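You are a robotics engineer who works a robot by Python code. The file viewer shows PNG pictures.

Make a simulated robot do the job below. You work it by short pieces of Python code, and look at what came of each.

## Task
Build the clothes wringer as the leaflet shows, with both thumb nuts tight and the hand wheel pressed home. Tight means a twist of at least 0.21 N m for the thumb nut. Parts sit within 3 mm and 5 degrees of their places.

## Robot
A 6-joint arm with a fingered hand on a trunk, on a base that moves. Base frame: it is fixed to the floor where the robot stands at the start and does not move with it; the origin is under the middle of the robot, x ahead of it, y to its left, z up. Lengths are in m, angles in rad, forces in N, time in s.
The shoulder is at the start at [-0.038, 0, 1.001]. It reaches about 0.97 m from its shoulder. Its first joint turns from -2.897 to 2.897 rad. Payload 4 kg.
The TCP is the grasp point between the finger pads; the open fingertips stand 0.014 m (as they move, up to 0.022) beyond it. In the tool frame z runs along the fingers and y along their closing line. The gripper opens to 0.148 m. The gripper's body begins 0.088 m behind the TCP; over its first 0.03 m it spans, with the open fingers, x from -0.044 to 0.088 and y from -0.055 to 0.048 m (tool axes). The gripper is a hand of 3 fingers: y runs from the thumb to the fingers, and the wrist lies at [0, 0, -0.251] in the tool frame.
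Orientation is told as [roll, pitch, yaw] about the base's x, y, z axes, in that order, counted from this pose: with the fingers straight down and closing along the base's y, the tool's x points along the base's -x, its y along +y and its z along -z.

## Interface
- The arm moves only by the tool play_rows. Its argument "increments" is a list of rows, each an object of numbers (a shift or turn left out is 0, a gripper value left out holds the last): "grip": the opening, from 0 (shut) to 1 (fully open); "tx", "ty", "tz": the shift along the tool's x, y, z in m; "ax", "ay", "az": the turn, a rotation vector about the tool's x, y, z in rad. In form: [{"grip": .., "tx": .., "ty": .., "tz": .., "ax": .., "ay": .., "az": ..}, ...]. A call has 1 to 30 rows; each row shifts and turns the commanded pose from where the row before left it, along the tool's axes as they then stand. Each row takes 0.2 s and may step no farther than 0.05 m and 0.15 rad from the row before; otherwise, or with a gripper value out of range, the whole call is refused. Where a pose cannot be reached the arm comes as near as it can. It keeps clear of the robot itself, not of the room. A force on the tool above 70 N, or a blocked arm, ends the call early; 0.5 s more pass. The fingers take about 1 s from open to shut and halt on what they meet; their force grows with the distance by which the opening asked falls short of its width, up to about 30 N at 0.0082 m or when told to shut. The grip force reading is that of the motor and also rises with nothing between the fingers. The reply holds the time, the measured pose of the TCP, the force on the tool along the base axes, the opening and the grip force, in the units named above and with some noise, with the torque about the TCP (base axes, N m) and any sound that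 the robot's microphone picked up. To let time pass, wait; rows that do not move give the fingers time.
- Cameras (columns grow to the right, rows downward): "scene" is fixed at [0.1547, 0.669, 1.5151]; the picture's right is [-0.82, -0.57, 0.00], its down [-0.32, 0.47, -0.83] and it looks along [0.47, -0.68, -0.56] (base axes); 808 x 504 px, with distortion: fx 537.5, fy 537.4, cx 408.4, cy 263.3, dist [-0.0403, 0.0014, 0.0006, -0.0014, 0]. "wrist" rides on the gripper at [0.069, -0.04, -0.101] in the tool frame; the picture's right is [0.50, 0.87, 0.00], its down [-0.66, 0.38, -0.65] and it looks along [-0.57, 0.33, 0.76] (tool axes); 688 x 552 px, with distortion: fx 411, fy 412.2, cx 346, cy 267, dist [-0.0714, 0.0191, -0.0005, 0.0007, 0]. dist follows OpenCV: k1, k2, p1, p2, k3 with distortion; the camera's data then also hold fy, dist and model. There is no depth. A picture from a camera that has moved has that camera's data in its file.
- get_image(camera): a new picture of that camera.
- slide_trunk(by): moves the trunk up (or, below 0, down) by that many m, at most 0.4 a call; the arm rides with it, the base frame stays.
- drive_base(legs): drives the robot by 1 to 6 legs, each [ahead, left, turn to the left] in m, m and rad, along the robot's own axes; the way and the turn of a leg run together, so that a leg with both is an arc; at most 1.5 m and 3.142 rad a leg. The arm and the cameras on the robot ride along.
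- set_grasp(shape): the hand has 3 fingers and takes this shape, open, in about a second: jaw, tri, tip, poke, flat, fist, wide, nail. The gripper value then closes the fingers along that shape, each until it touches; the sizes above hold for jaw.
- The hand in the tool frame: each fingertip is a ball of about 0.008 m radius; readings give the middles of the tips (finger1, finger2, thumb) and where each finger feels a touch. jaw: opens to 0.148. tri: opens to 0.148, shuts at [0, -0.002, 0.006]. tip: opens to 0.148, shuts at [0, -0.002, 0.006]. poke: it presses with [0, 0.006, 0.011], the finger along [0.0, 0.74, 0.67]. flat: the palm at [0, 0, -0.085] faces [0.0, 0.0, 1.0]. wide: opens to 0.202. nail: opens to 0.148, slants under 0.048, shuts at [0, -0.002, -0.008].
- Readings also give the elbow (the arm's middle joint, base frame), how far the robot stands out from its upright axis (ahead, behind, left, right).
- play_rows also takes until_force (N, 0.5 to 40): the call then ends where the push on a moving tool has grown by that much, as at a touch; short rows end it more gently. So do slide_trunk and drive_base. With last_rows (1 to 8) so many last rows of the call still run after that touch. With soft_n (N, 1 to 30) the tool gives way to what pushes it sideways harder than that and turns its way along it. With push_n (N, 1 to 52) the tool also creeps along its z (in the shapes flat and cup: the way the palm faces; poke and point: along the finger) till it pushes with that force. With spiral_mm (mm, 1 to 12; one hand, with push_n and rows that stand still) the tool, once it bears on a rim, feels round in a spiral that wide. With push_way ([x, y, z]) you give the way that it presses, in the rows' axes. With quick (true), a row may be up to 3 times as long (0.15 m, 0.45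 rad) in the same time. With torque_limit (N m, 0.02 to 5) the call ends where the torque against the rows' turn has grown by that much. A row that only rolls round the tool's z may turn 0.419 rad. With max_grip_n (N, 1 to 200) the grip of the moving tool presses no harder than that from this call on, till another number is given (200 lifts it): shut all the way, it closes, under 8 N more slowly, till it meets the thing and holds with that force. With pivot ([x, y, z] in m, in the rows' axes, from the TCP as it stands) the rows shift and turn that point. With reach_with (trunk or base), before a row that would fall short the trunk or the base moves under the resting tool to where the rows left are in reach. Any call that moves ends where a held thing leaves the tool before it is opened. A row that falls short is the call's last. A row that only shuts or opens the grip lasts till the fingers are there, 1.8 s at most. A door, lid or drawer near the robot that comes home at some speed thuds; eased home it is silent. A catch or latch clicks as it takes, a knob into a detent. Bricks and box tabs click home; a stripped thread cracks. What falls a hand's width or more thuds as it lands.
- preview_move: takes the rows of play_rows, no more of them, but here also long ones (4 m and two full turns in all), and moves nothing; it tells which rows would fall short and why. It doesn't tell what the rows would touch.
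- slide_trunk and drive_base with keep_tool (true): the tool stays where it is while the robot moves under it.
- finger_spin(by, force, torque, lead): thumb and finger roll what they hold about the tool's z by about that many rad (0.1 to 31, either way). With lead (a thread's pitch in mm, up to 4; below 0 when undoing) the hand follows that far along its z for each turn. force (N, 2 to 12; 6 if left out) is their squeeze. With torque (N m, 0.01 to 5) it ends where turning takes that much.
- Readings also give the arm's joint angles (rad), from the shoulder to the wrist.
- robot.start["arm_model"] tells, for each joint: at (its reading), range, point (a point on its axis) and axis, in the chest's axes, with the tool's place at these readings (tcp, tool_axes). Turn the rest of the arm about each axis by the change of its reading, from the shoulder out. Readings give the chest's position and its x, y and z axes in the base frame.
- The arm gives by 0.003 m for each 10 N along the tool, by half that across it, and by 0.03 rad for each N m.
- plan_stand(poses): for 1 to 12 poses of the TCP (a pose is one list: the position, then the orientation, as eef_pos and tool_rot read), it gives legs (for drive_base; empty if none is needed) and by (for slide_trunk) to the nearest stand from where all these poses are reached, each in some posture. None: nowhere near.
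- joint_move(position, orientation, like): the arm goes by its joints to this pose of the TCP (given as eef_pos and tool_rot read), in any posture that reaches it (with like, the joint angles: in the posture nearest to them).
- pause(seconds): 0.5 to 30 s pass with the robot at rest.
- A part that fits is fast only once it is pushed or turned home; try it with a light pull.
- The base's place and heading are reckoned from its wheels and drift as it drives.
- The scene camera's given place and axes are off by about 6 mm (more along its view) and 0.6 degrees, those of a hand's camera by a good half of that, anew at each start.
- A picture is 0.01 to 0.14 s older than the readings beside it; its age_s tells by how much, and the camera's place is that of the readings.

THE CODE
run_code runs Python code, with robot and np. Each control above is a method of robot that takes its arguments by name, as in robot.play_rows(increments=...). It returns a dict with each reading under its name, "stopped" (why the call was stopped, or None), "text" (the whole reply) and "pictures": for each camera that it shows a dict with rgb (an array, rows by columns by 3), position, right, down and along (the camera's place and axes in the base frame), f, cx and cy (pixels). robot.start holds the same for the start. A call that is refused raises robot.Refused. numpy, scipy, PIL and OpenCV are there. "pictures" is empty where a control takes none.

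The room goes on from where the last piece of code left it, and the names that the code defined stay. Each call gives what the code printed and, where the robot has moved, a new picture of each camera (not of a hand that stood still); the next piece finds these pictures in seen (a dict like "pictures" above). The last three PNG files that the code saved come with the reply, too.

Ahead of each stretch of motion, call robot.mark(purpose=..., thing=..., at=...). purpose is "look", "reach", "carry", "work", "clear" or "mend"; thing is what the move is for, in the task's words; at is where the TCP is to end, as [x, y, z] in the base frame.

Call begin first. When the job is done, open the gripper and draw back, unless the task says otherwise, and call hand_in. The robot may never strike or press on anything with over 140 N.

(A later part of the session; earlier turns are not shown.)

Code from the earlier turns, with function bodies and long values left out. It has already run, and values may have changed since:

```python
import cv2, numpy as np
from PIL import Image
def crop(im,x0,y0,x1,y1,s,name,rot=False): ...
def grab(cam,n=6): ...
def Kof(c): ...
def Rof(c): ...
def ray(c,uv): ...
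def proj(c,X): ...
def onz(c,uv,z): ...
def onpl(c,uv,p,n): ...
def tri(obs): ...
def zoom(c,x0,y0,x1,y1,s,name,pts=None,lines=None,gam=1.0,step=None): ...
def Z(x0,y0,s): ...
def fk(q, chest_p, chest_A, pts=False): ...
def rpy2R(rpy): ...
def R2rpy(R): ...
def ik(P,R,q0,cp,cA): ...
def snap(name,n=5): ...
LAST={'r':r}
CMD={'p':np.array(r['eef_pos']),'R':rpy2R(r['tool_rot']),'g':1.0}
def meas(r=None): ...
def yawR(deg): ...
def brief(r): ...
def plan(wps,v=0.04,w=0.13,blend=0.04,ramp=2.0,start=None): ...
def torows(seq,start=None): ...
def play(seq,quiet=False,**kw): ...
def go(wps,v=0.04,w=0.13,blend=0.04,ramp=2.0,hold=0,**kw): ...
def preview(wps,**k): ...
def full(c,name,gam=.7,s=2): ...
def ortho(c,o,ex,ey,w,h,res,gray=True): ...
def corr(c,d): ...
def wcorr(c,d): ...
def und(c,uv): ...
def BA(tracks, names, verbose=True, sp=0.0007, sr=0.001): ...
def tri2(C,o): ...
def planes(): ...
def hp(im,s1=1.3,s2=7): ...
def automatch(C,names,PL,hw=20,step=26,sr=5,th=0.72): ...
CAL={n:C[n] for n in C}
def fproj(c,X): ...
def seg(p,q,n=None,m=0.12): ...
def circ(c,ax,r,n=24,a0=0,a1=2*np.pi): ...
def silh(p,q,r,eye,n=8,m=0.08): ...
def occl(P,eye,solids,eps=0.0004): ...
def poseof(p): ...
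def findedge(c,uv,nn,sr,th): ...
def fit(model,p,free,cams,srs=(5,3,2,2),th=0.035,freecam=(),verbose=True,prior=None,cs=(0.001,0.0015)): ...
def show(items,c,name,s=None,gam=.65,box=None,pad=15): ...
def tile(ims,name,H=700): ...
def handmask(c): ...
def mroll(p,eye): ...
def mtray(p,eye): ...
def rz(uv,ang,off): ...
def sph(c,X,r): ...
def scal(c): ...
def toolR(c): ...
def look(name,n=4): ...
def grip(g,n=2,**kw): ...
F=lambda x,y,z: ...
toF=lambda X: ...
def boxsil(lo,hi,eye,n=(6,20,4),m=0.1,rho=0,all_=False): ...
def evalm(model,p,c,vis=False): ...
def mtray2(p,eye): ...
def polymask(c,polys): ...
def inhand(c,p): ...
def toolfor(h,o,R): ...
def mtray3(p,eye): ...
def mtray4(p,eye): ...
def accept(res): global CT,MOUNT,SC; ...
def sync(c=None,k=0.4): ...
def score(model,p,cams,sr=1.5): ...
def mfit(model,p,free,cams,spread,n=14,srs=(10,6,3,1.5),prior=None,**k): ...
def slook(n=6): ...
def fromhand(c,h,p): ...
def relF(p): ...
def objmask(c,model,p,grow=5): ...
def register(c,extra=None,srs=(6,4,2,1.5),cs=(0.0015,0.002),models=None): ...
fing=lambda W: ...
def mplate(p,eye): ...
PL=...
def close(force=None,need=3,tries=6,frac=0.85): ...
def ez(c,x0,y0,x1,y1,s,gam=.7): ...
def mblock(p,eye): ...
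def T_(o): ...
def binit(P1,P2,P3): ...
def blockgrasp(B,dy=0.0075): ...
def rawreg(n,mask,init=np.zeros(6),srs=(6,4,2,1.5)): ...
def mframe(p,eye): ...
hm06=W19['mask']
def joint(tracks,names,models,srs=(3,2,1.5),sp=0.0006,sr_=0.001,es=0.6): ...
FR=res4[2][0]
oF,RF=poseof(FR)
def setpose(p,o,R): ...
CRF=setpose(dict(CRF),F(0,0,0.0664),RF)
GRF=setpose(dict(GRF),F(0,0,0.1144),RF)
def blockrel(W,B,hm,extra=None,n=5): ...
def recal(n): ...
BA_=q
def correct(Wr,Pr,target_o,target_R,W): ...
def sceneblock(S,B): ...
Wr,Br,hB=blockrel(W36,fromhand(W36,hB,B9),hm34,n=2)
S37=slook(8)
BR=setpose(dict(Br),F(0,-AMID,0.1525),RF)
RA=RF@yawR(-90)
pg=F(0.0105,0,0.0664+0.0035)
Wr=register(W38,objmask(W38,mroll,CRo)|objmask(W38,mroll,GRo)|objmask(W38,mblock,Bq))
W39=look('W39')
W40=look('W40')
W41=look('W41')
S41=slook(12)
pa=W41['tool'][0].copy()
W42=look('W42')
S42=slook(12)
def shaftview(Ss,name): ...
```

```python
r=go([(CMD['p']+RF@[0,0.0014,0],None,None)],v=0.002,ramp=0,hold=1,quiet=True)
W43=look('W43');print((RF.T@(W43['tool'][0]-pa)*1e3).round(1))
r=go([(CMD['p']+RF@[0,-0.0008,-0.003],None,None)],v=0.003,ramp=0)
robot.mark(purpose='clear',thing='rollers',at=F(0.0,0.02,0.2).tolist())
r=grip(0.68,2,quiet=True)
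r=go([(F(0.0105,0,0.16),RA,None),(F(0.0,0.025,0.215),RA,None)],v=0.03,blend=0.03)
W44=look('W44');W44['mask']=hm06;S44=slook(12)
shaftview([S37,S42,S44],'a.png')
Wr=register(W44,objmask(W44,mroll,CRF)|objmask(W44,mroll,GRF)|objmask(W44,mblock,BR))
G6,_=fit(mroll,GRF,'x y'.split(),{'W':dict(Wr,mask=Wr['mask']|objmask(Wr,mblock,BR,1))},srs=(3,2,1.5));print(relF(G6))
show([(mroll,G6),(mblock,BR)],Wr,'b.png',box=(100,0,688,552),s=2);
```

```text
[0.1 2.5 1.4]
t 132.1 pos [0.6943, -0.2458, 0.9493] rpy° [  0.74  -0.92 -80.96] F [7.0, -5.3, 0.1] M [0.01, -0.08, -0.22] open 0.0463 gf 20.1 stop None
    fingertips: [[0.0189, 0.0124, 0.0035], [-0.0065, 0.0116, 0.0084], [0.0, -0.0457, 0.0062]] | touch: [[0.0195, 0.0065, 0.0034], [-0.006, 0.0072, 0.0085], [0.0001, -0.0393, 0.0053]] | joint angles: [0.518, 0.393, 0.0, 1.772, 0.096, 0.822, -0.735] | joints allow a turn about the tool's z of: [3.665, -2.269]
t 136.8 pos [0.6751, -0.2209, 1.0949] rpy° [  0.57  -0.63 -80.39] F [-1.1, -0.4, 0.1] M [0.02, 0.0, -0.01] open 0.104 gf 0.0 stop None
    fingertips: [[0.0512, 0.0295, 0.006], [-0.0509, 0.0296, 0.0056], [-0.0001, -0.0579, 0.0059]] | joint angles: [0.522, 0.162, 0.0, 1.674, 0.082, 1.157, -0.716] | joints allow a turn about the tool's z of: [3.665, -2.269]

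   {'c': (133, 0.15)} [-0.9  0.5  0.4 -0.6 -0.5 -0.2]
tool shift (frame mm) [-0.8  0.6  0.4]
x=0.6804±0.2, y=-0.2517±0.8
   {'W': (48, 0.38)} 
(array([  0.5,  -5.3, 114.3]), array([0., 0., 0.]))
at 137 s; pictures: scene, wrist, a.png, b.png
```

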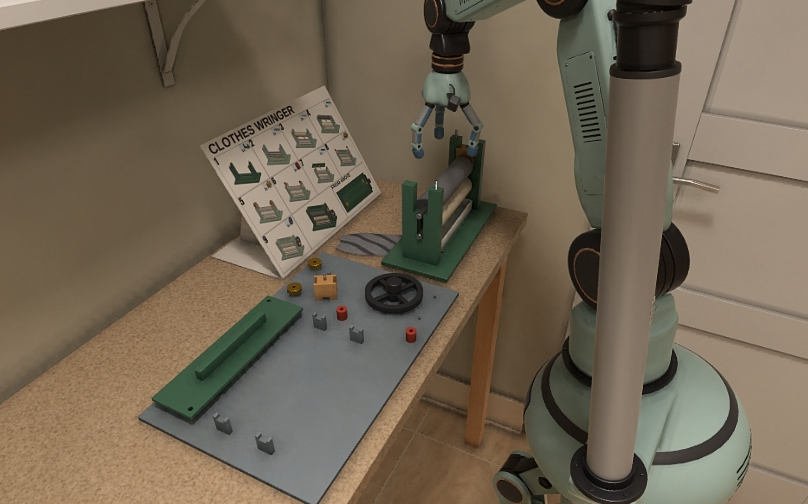

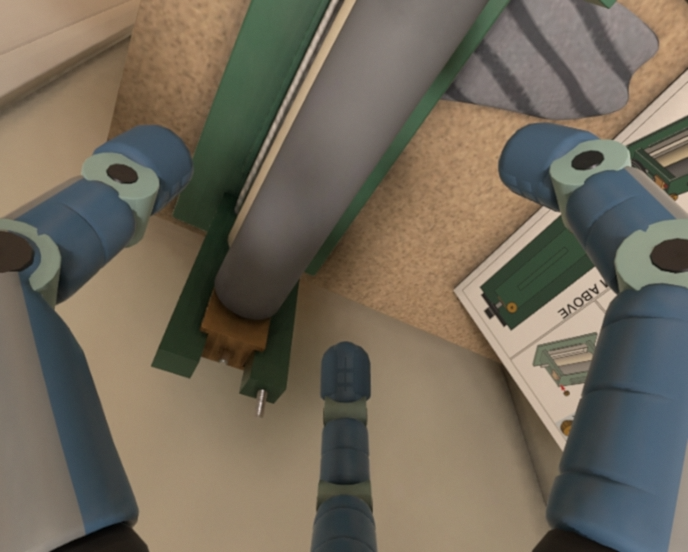

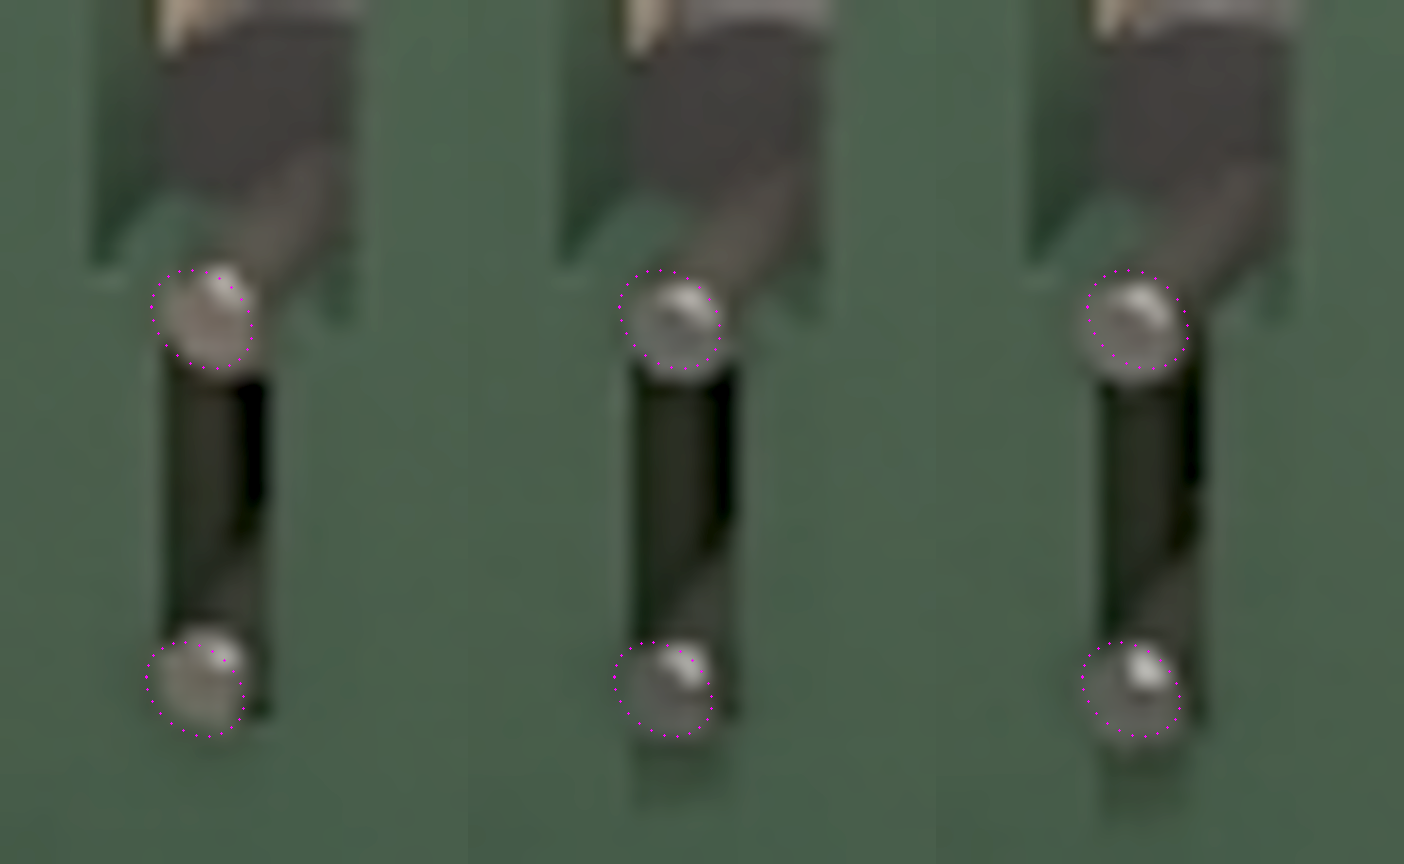

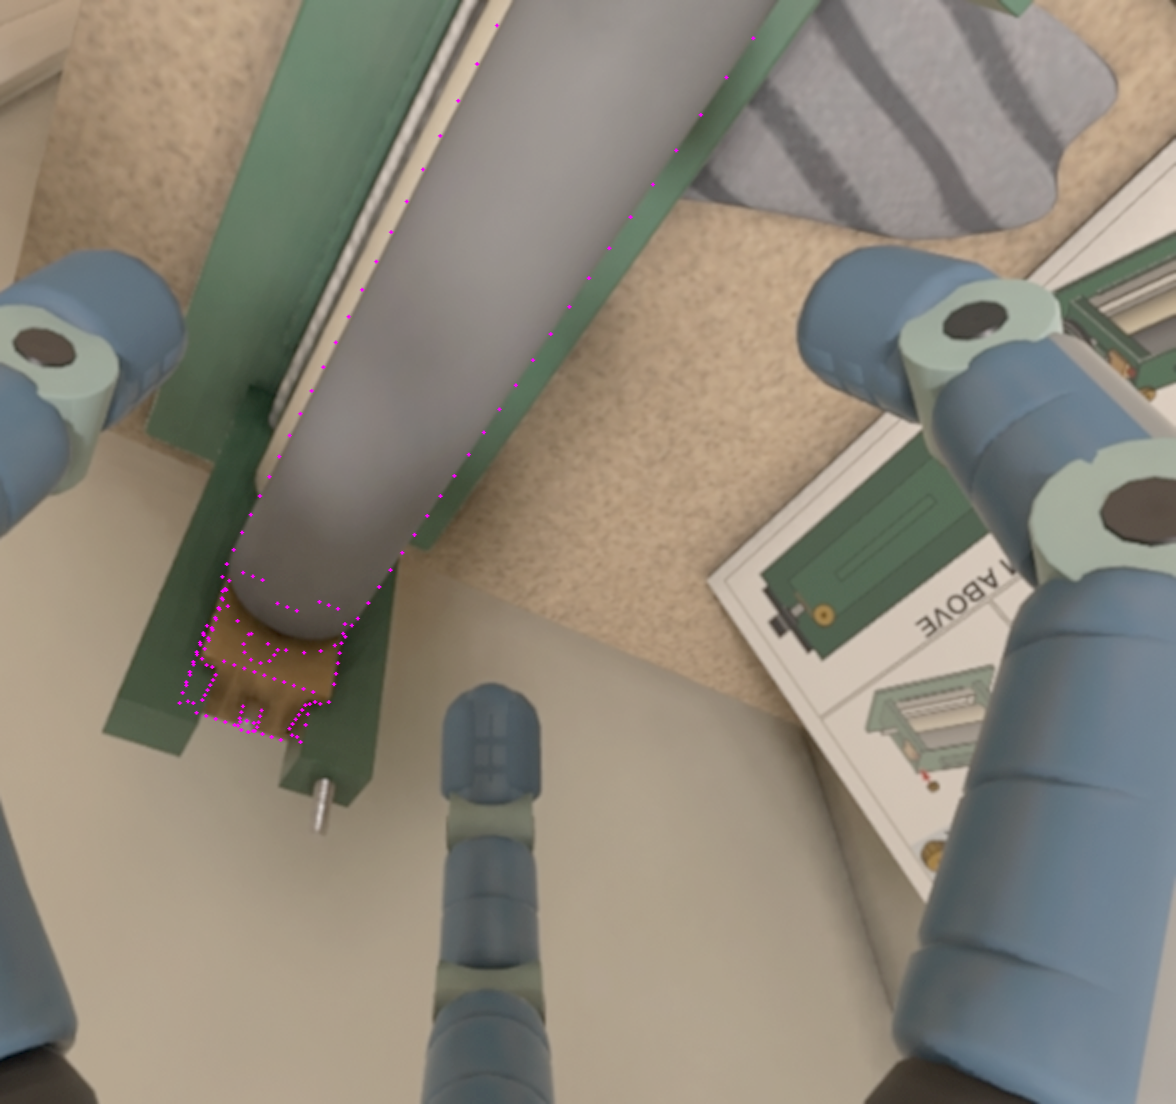

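```python
full(S44,'s.png');full(W44,'w.png')
print(BA_);print(BR);print(hB);print(CMD);print(PL);print(list(CAL.keys()))
print({k:v for k,v in LAST.items() if k not in('pictures','text')})
```

```text
{'x': 0.746748343714836, 'y': 0.07883058458716533, 'z': 0.9088045712018694, 'yaw': 0.6906057187797198, 'a': 0.020945269138072244, 'b': 0.015136685624589715, 't': 0.014991725813869424, 'g': 0.010622570441222697, 'h': 0.03786098534945289, 'rp': 0.002935514969679137, 'hp': 0.008978316138209102, 'nw': 0.007, 'nh': 0.0077, 'rx': np.float64(-0.0), 'ry': 0}
{'x': np.float64(0.6999853205010683), 'y': np.float64(-0.3723470684486425), 'z': np.float64(1.0333158667736786), 'yaw': np.float64(0.1660047269325361), 'a': 0.021, 'b': 0.015, 't': 0.015, 'g': 0.0105, 'h': 0.038, 'rp': 0.003, 'hp': 0.0093, 'nw': 0.007, 'nh': 0.0077, 'rx': np.float64(-0.011124820174604075), 'ry': np.float64(-0.004652730079006684)}
(array([ 0.0036, -0.0023, -0.0037]), array([[ 0.9104, -0.413 ,  0.023 ],
       [-0.4125, -0.9106, -0.0236],
       [ 0.0306,  0.012 , -0.9995]]))
{'p': array([ 0.6743, -0.2208,  1.0941]), 'R': array([[-0.1652,  0.9862,  0.0064],
       [ 0.9862,  0.1652, -0.0102],
       [-0.0111,  0.0047, -0.9999]]), 'g': 0.68}
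{'x': 0.7599290804255531, 'y': 0.2949141894482989, 'z': 0.8898152441513965, 'yaw': 0.1420912115701656, 'W': 0.04025310000516662, 'L': 0.14086166751778065, 'T': 0.008, 'hw': 0.0062344303440156085, 'hl': 0.07293600195117532, 'hh': 0.021938385451619014, 'Bs': 0.028, 'Am': 0.13, 'rh': 0.004}
['S0', 'W0', 'W1', 'W2', 'W3', 'W4', 'W6', 'W7', 'W8', 'W9', 'W10', 'W11', 'W12', 'W13', 'W14', 'W15', 'W16', 'W17', 'W18', 'W19', 'W20', 'W21', 'W22', 'W23', 'W24', 'W25', 'W26', 'W27', 'W28', 'W29', 'W30', 'W31', 'W32', 'W33', 'W34', 'W35', 'W36', 'W37', 'W38', 'W39', 'W40', 'W41', 'W42', 'W43', 'W44']
{'r': {'stopped': None, 'text': "time: 136.8\neef_pos: [0.6751, -0.2209, 1.0949]\ntool_rot: [0.01, -0.011, -1.403]\ncontact_force: [-1.1, -0.4, 0.1]\nmoment: [0.02, 0.0, -0.01]\nopening: 0.104\ngrasp_force: 0.0\nshape: jaw\nfingertips: [[0.0512, 0.0295, 0.006], [-0.0509, 0.0296, 0.0056], [-0.0001, -0.0579, 0.0059]]\njoint angles: [0.522, 0.162, 0.0, 1.674, 0.082, 1.157, -0.716]\nelbow: [0.3833, -0.0494, 1.4428]\njoints allow a turn about the tool's z of: [3.665, -2.269]\ntrunk travel left (down, up): [-0.25, 0.067]\nrobot x, y, heading: [0.2787, -0.0027, -0.001]\nstands out: [0.457, 0.293, 0.352, 0.29]\nchest position: [0.2153, 0.0001, 1.1025]\nchest axes: [[0.988, 0.0008, -0.1543], [-0.0008, 1.0, 0.0], [0.1543, 0.0002, 0.988]]", 'time': 136.8, 'eef_pos': [0.6751, -0.2209, 1.0949], 'tool_rot': [0.01, -0.011, -1.403], 'contact_force': [-1.1, -0.4, 0.1], 'moment': [0.02, 0.0, -0.01], 'opening': 0.104, 'grasp_force': 0.0, 'shape': 'jaw', 'fingertips': [[0.0512, 0.0295, 0.006], [-0.0509, 0.0296, 0.0056], [-0.0001, -0.0579, 0.0059]], 'joint angles': [0.522, 0.162, 0.0, 1.674, 0.082, 1.157, -0.716], 'elbow': [0.3833, -0.0494, 1.4428], "joints allow a turn about the tool's z of": [3.665, -2.269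], 'trunk travel left (down, up)': [-0.25, 0.067], 'robot x, y, heading': [0.2787, -0.0027, -0.001], 'stands out': [0.457, 0.293, 0.352, 0.29], 'chest position': [0.2153, 0.0001, 1.1025], 'chest axes': [[0.988, 0.0008, -0.1543], [-0.0008, 1.0, 0.0], [0.1543, 0.0002, 0.988]], 'pictures': {}}}
at 137 s; pictures: s.png, w.png
```

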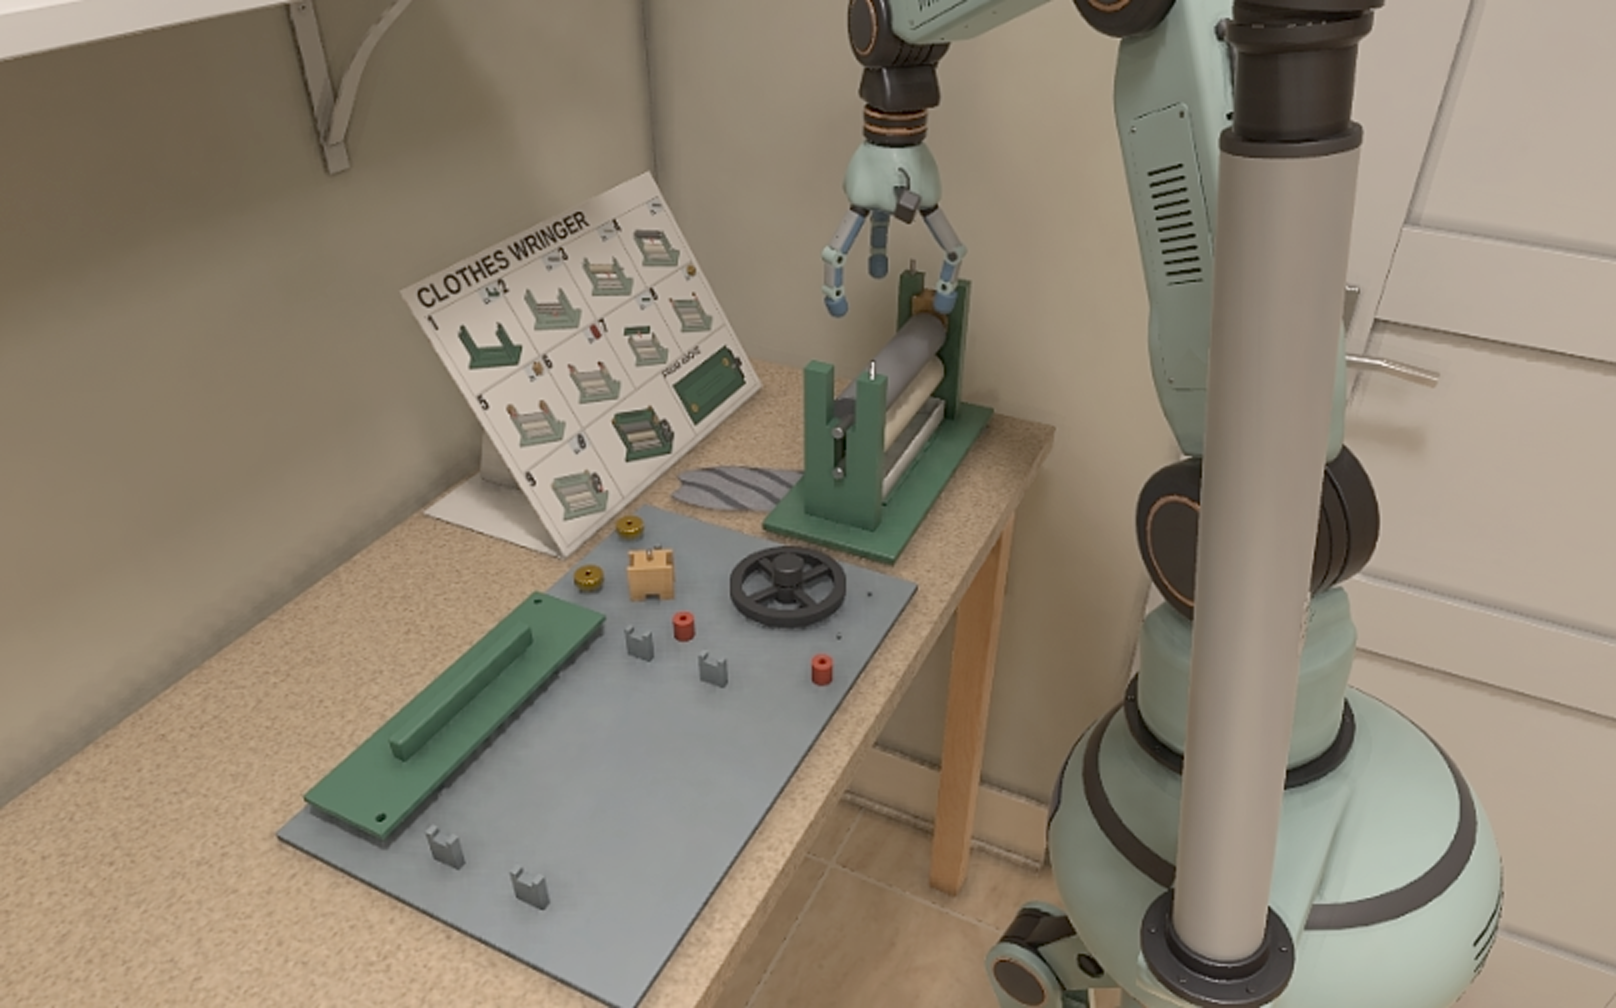

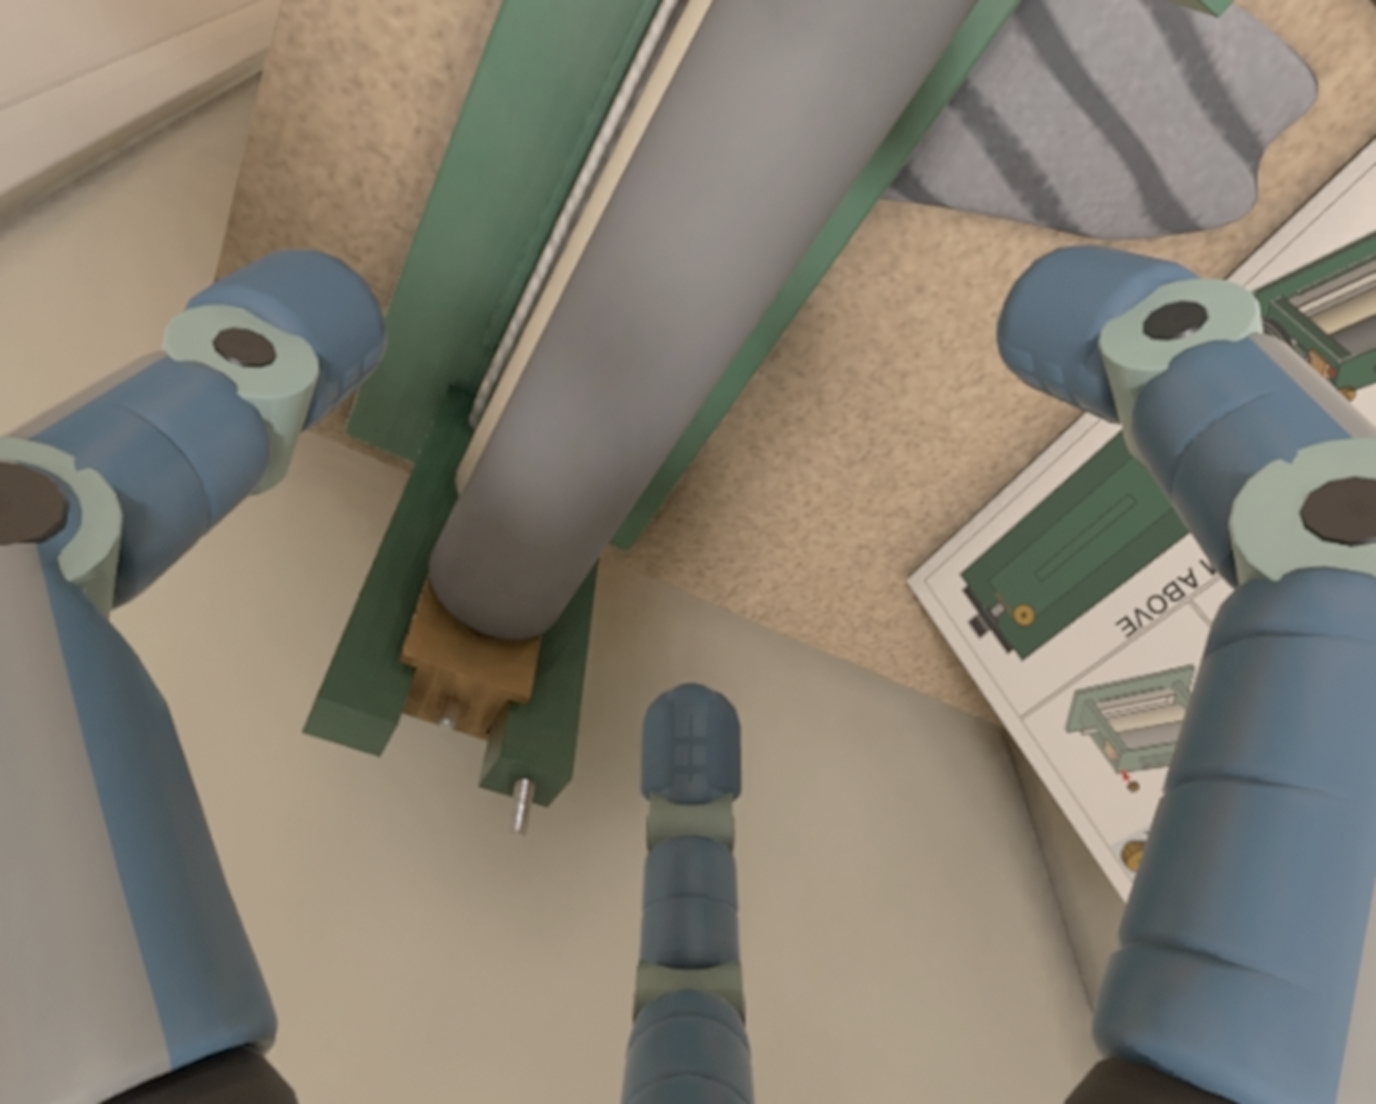

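```python
hA=(np.array([0.0036,-0.002,-0.0035]),hB[1])
RgA=yawR(15.6);oA=poseof(BA_)[0];pA=oA-RgA@hA[0];print(pA,toF(pA))
robot.mark(purpose='reach',thing='second wooden bearing block',at=pA.round(4).tolist())
r=go([(F(0.022,0.092,0.226),yawR(-50),0.45)],v=0.03,w=0.13)
W45=look('W45');full(W45,'w.png')
```

```text
[0.7497 0.0817 0.9053] [0.1234 0.313  0.0288]
t 138.6 pos [0.6853, -0.1519, 1.104] rpy° [  0.11  -0.23 -49.9 ] F [0.5, -0.2, -0.8] M [0.0, 0.0, 0.03] open 0.0658 gf 0.1 stop None
    fingertips: [[0.0345, 0.02, 0.0056], [-0.0347, 0.0202, 0.0065], [-0.0007, -0.0405, 0.0058]] | joint angles: [0.37, 0.106, 0.0, 1.71, 0.061, 1.178, -1.087] | joints allow a turn about the tool's z of: [4.014, -1.92]
at 139 s; pictures: scene, wrist, w.png
```

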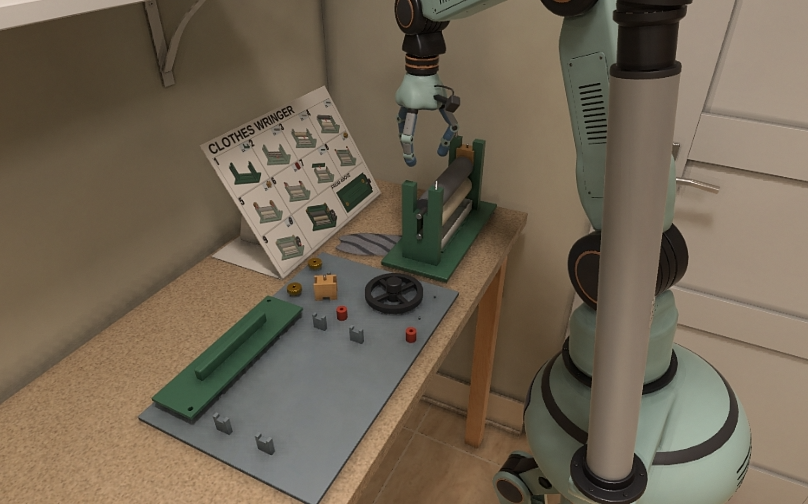

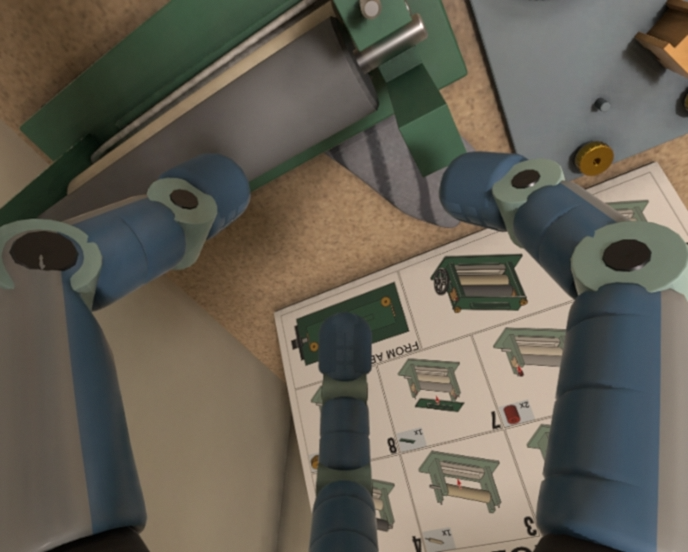

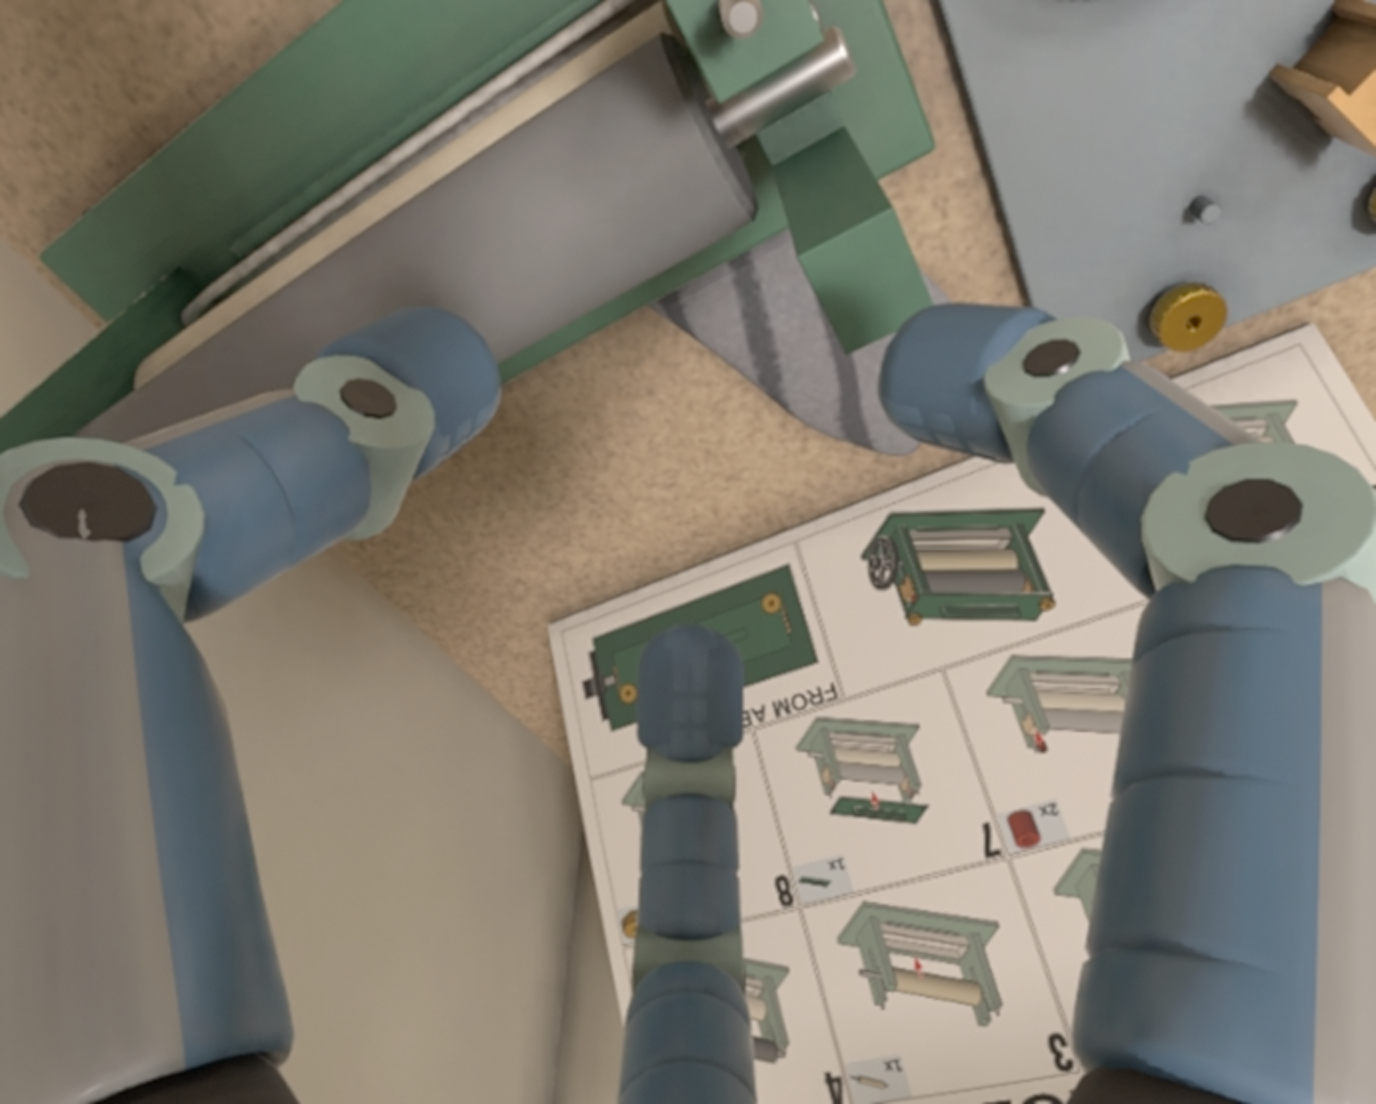

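```python
print(GRF); print(CRF)
W45['mask']=handmask(W45)
W45r=register(W45,objmask(W45,mroll,CRF,2)|objmask(W45,mroll,GRF,2))
G7,_=fit(mroll,GRF,['x','y','z'],{'w':W45r},srs=(6,4,2,1.5))
print(relF(G7))
show([(mroll,G7),(mframe,FR)],W45r,'a.png',box=(250,0,490,200),s=5)
Image.fromarray(ez(W45r,250,0,490,200,5)).save('b.png')
```

```text
{'x': np.float64(0.6790868758594336), 'y': np.float64(-0.2465021529765446), 'z': np.float64(0.9937947045769382), 'yaw': np.float64(0.1660047269325361), 'r': 0.024, 'L': 0.11, 'rs': 0.006, 'e1': 0.143, 'e2': 0.143, 'rx': np.float64(-0.011124820174604075), 'ry': np.float64(-0.004652730079006684)}
{'x': np.float64(0.6793953589999867), 'y': np.float64(-0.24699189106263642), 'z': np.float64(0.945798194341724), 'yaw': np.float64(0.1660047269325361), 'r': 0.024, 'L': 0.11, 'rs': 0.006, 'e1': 0.14180258053443712, 'e2': 0.1822170855651527, 'rx': np.float64(-0.011124820174604075), 'ry': np.float64(-0.004652730079006684)}

   {'c': (105, 0.23)} [-0.1 -1.1  0.6 -0.7  0.7 -0.1]
tool shift (frame mm) [-0.4 -1.1  0.5]
x=0.6795±0.1, y=-0.2453±0.1, z=0.9935±0.3
   {'w': (66, 0.3)} 
(array([  0.6,   1.1, 114.1]), array([0., 0., 0.]))
at 139 s; pictures: a.png, b.png
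```

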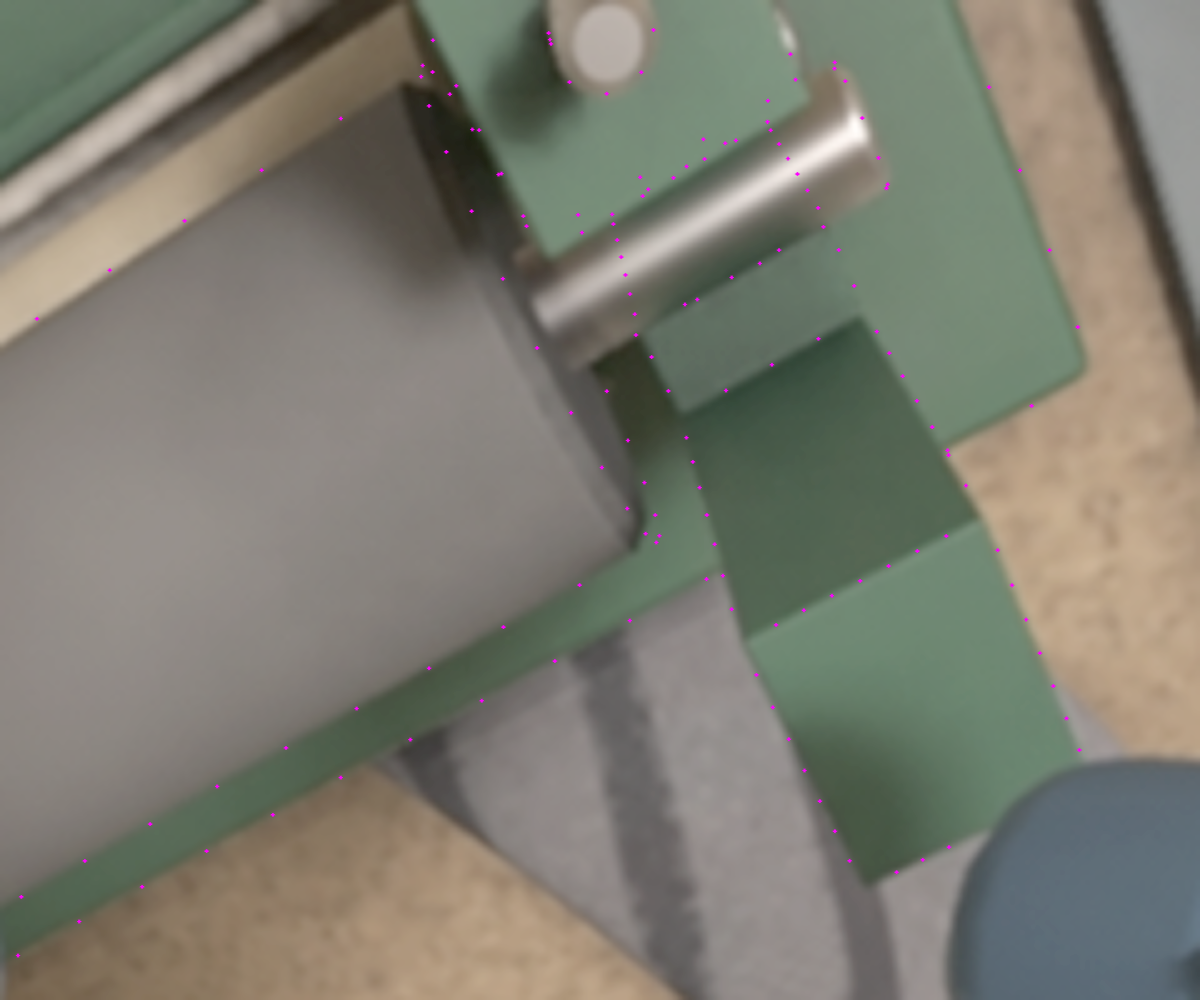

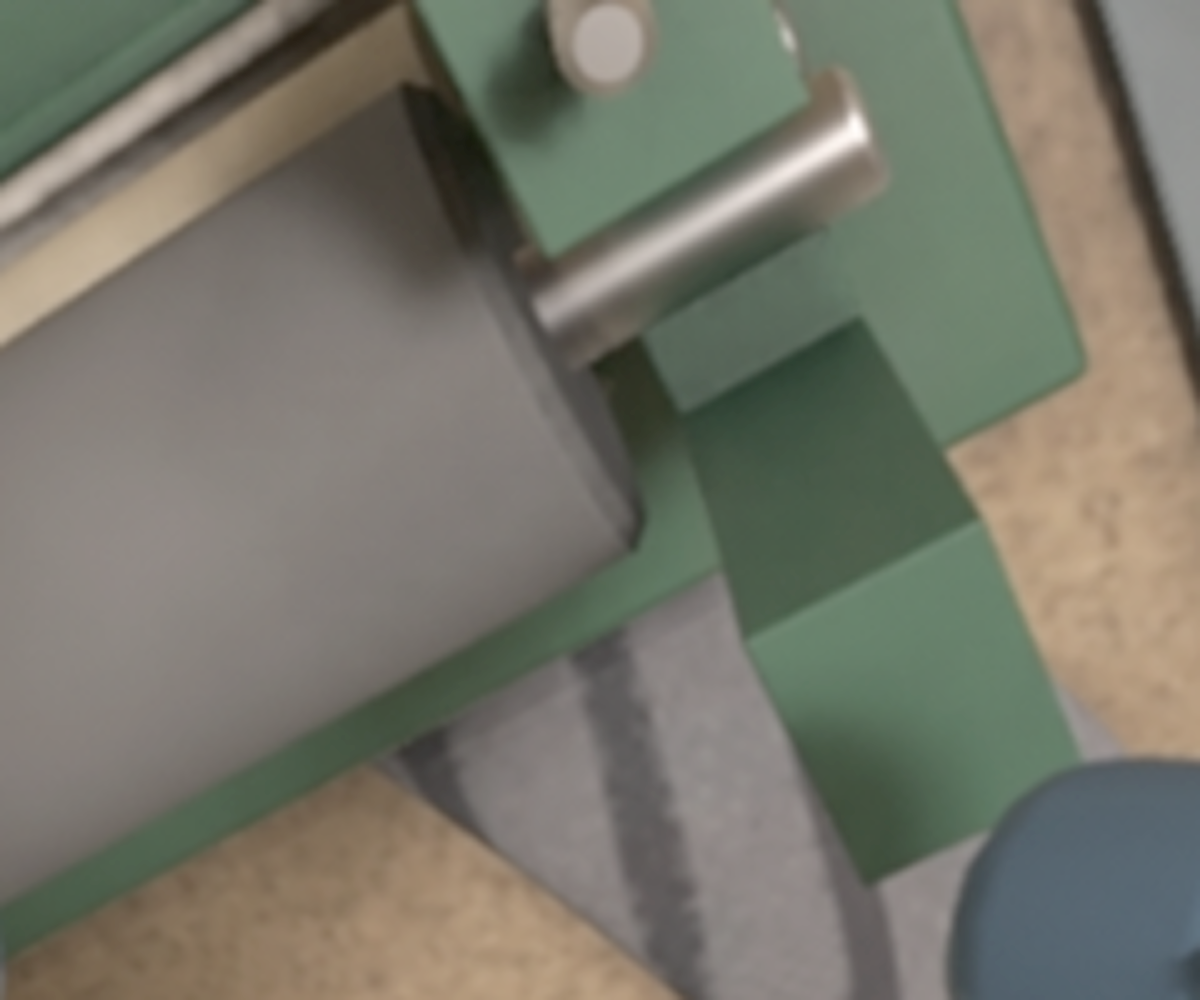

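```python
r=go([(F(0.07,0.2,0.215),yawR(-15)),(pA+[0,0,0.055],RgA)],v=0.04,w=0.14,blend=0.06)
W46=look('W46');W46['mask']=handmask(W46)
BA2=mfit(mblock,BA_,'x y z yaw'.split(),{'w':W46},dict(x=.0015,y=.0015,z=.001,yaw=.02),n=4,srs=(7,4,2,1.5))
print(BA_)
show([(mblock,BA2)],W46,'a.png')
```

```text
t 141.3 pos [0.7494, 0.081, 0.9602] rpy° [-0.11 -0.23 15.7 ] F [0.2, 0.0, 0.2] M [-0.02, 0.0, 0.03] open 0.0664 gf 0.0 stop None
    fingertips: [[0.0357, 0.0204, 0.0063], [-0.0356, 0.021, 0.0057], [-0.0007, -0.0405, 0.0058]] | joint angles: [-0.168, 0.372, 0.0, 1.744, -0.035, 0.871, -1.656] | joints allow a turn about the tool's z of: [4.538, -1.222]
score 77.6
x=0.7461±0.1, y=0.0803±0.2, z=0.9090±0.4, yaw=39.19°±0.16
   {'w': (90, 0.27)} 
{'x': 0.746748343714836, 'y': 0.07883058458716533, 'z': 0.9088045712018694, 'yaw': 0.6906057187797198, 'a': 0.020945269138072244, 'b': 0.015136685624589715, 't': 0.014991725813869424, 'g': 0.010622570441222697, 'h': 0.03786098534945289, 'rp': 0.002935514969679137, 'hp': 0.008978316138209102, 'nw': 0.007, 'nh': 0.0077, 'rx': np.float64(-0.0), 'ry': 0}
at 141 s; pictures: scene, wrist, a.png
```

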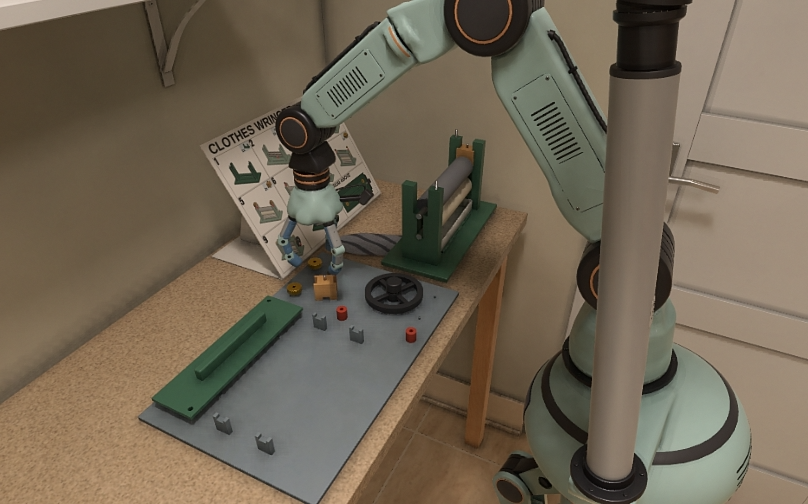

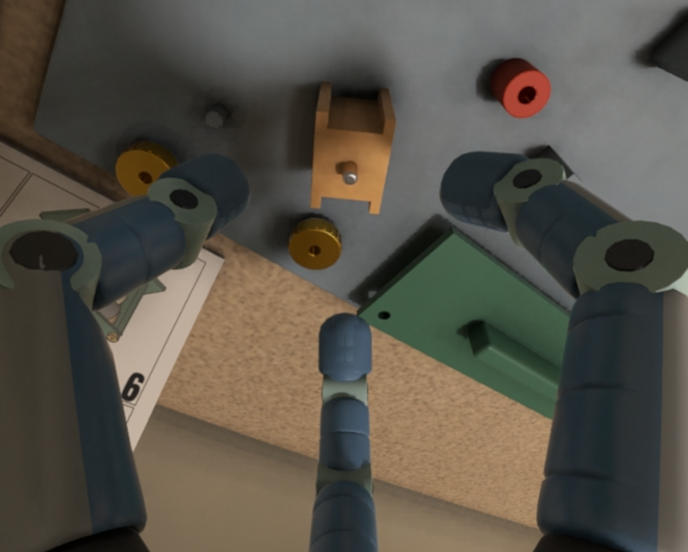

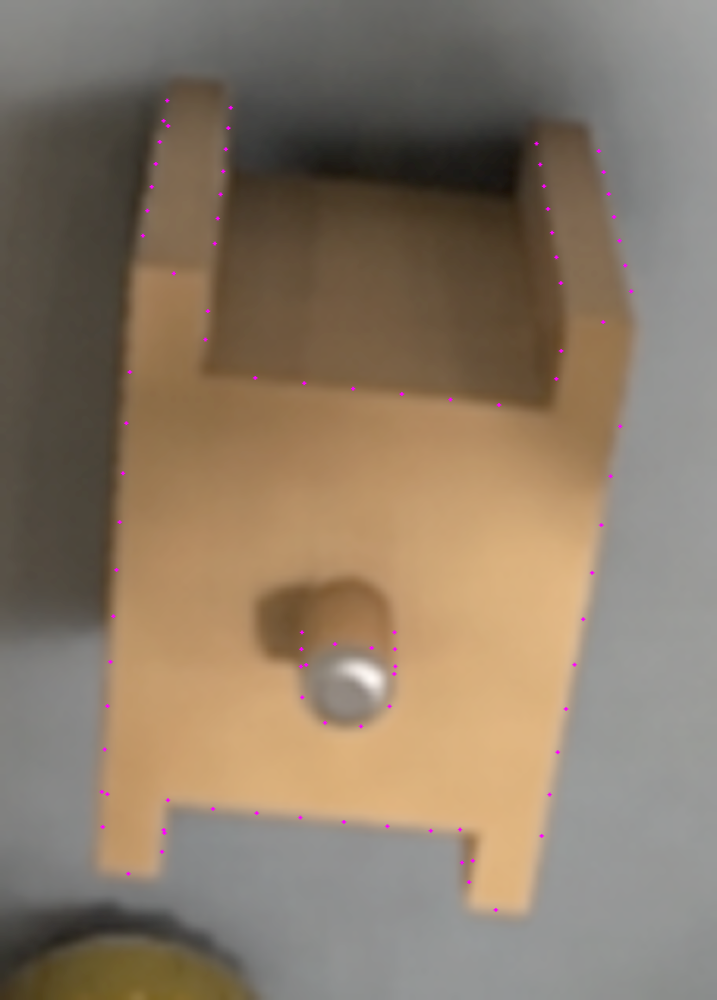

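```python
RgA=yawR(14.5);oA=poseof(BA2)[0];pA=oA-RgA@np.array([0.0026,-0.0014,-0.0035])
pA=pA+(CMD['p']-W46['tool'][0])*[0.5,0.5,0]
print(pA)
r=go([(pA+[0,0,0.02],RgA),(pA,RgA)],v=0.02,w=0.13,ramp=1.5)
r=close(6)
W47=look('W47');full(W47,'w.png')
```

```text
[0.748  0.0826 0.9055]
t 142.6 pos [0.7486, 0.0811, 0.9051] rpy° [-0.06 -0.17 14.73] F [0.5, -0.3, -1.0] M [0.01, -0.02, -0.01] open 0.0664 gf 0.1 stop None
    fingertips: [[0.0357, 0.0204, 0.0063], [-0.0356, 0.021, 0.0057], [-0.0007, -0.0405, 0.0058]] | joint angles: [-0.166, 0.456, 0.0, 1.785, -0.037, 0.745, -1.635] | joints allow a turn about the tool's z of: [4.538, -1.396]
t 146.1 pos [0.7485, 0.081, 0.9053] rpy° [-0.06 -0.17 14.73] F [0.1, 0.3, -0.8] M [-0.03, 0.02, 0.01] open 0.0306 gf 5.3 stop None
    mean force: [-0.09, 0.03, -0.34] | fingertips: [[0.0213, 0.0125, 0.0051], [-0.0134, 0.0079, 0.0051], [-0.0001, -0.023, 0.006]] | touch: [[0.0178, 0.0076, 0.0051], [-0.0085, 0.005, 0.0049], [0.0036, -0.0178, 0.0053]] | joint angles: [-0.166, 0.456, 0.0, 1.785, -0.037, 0.745, -1.635]
at 146 s; pictures: scene, wrist, w.png
```

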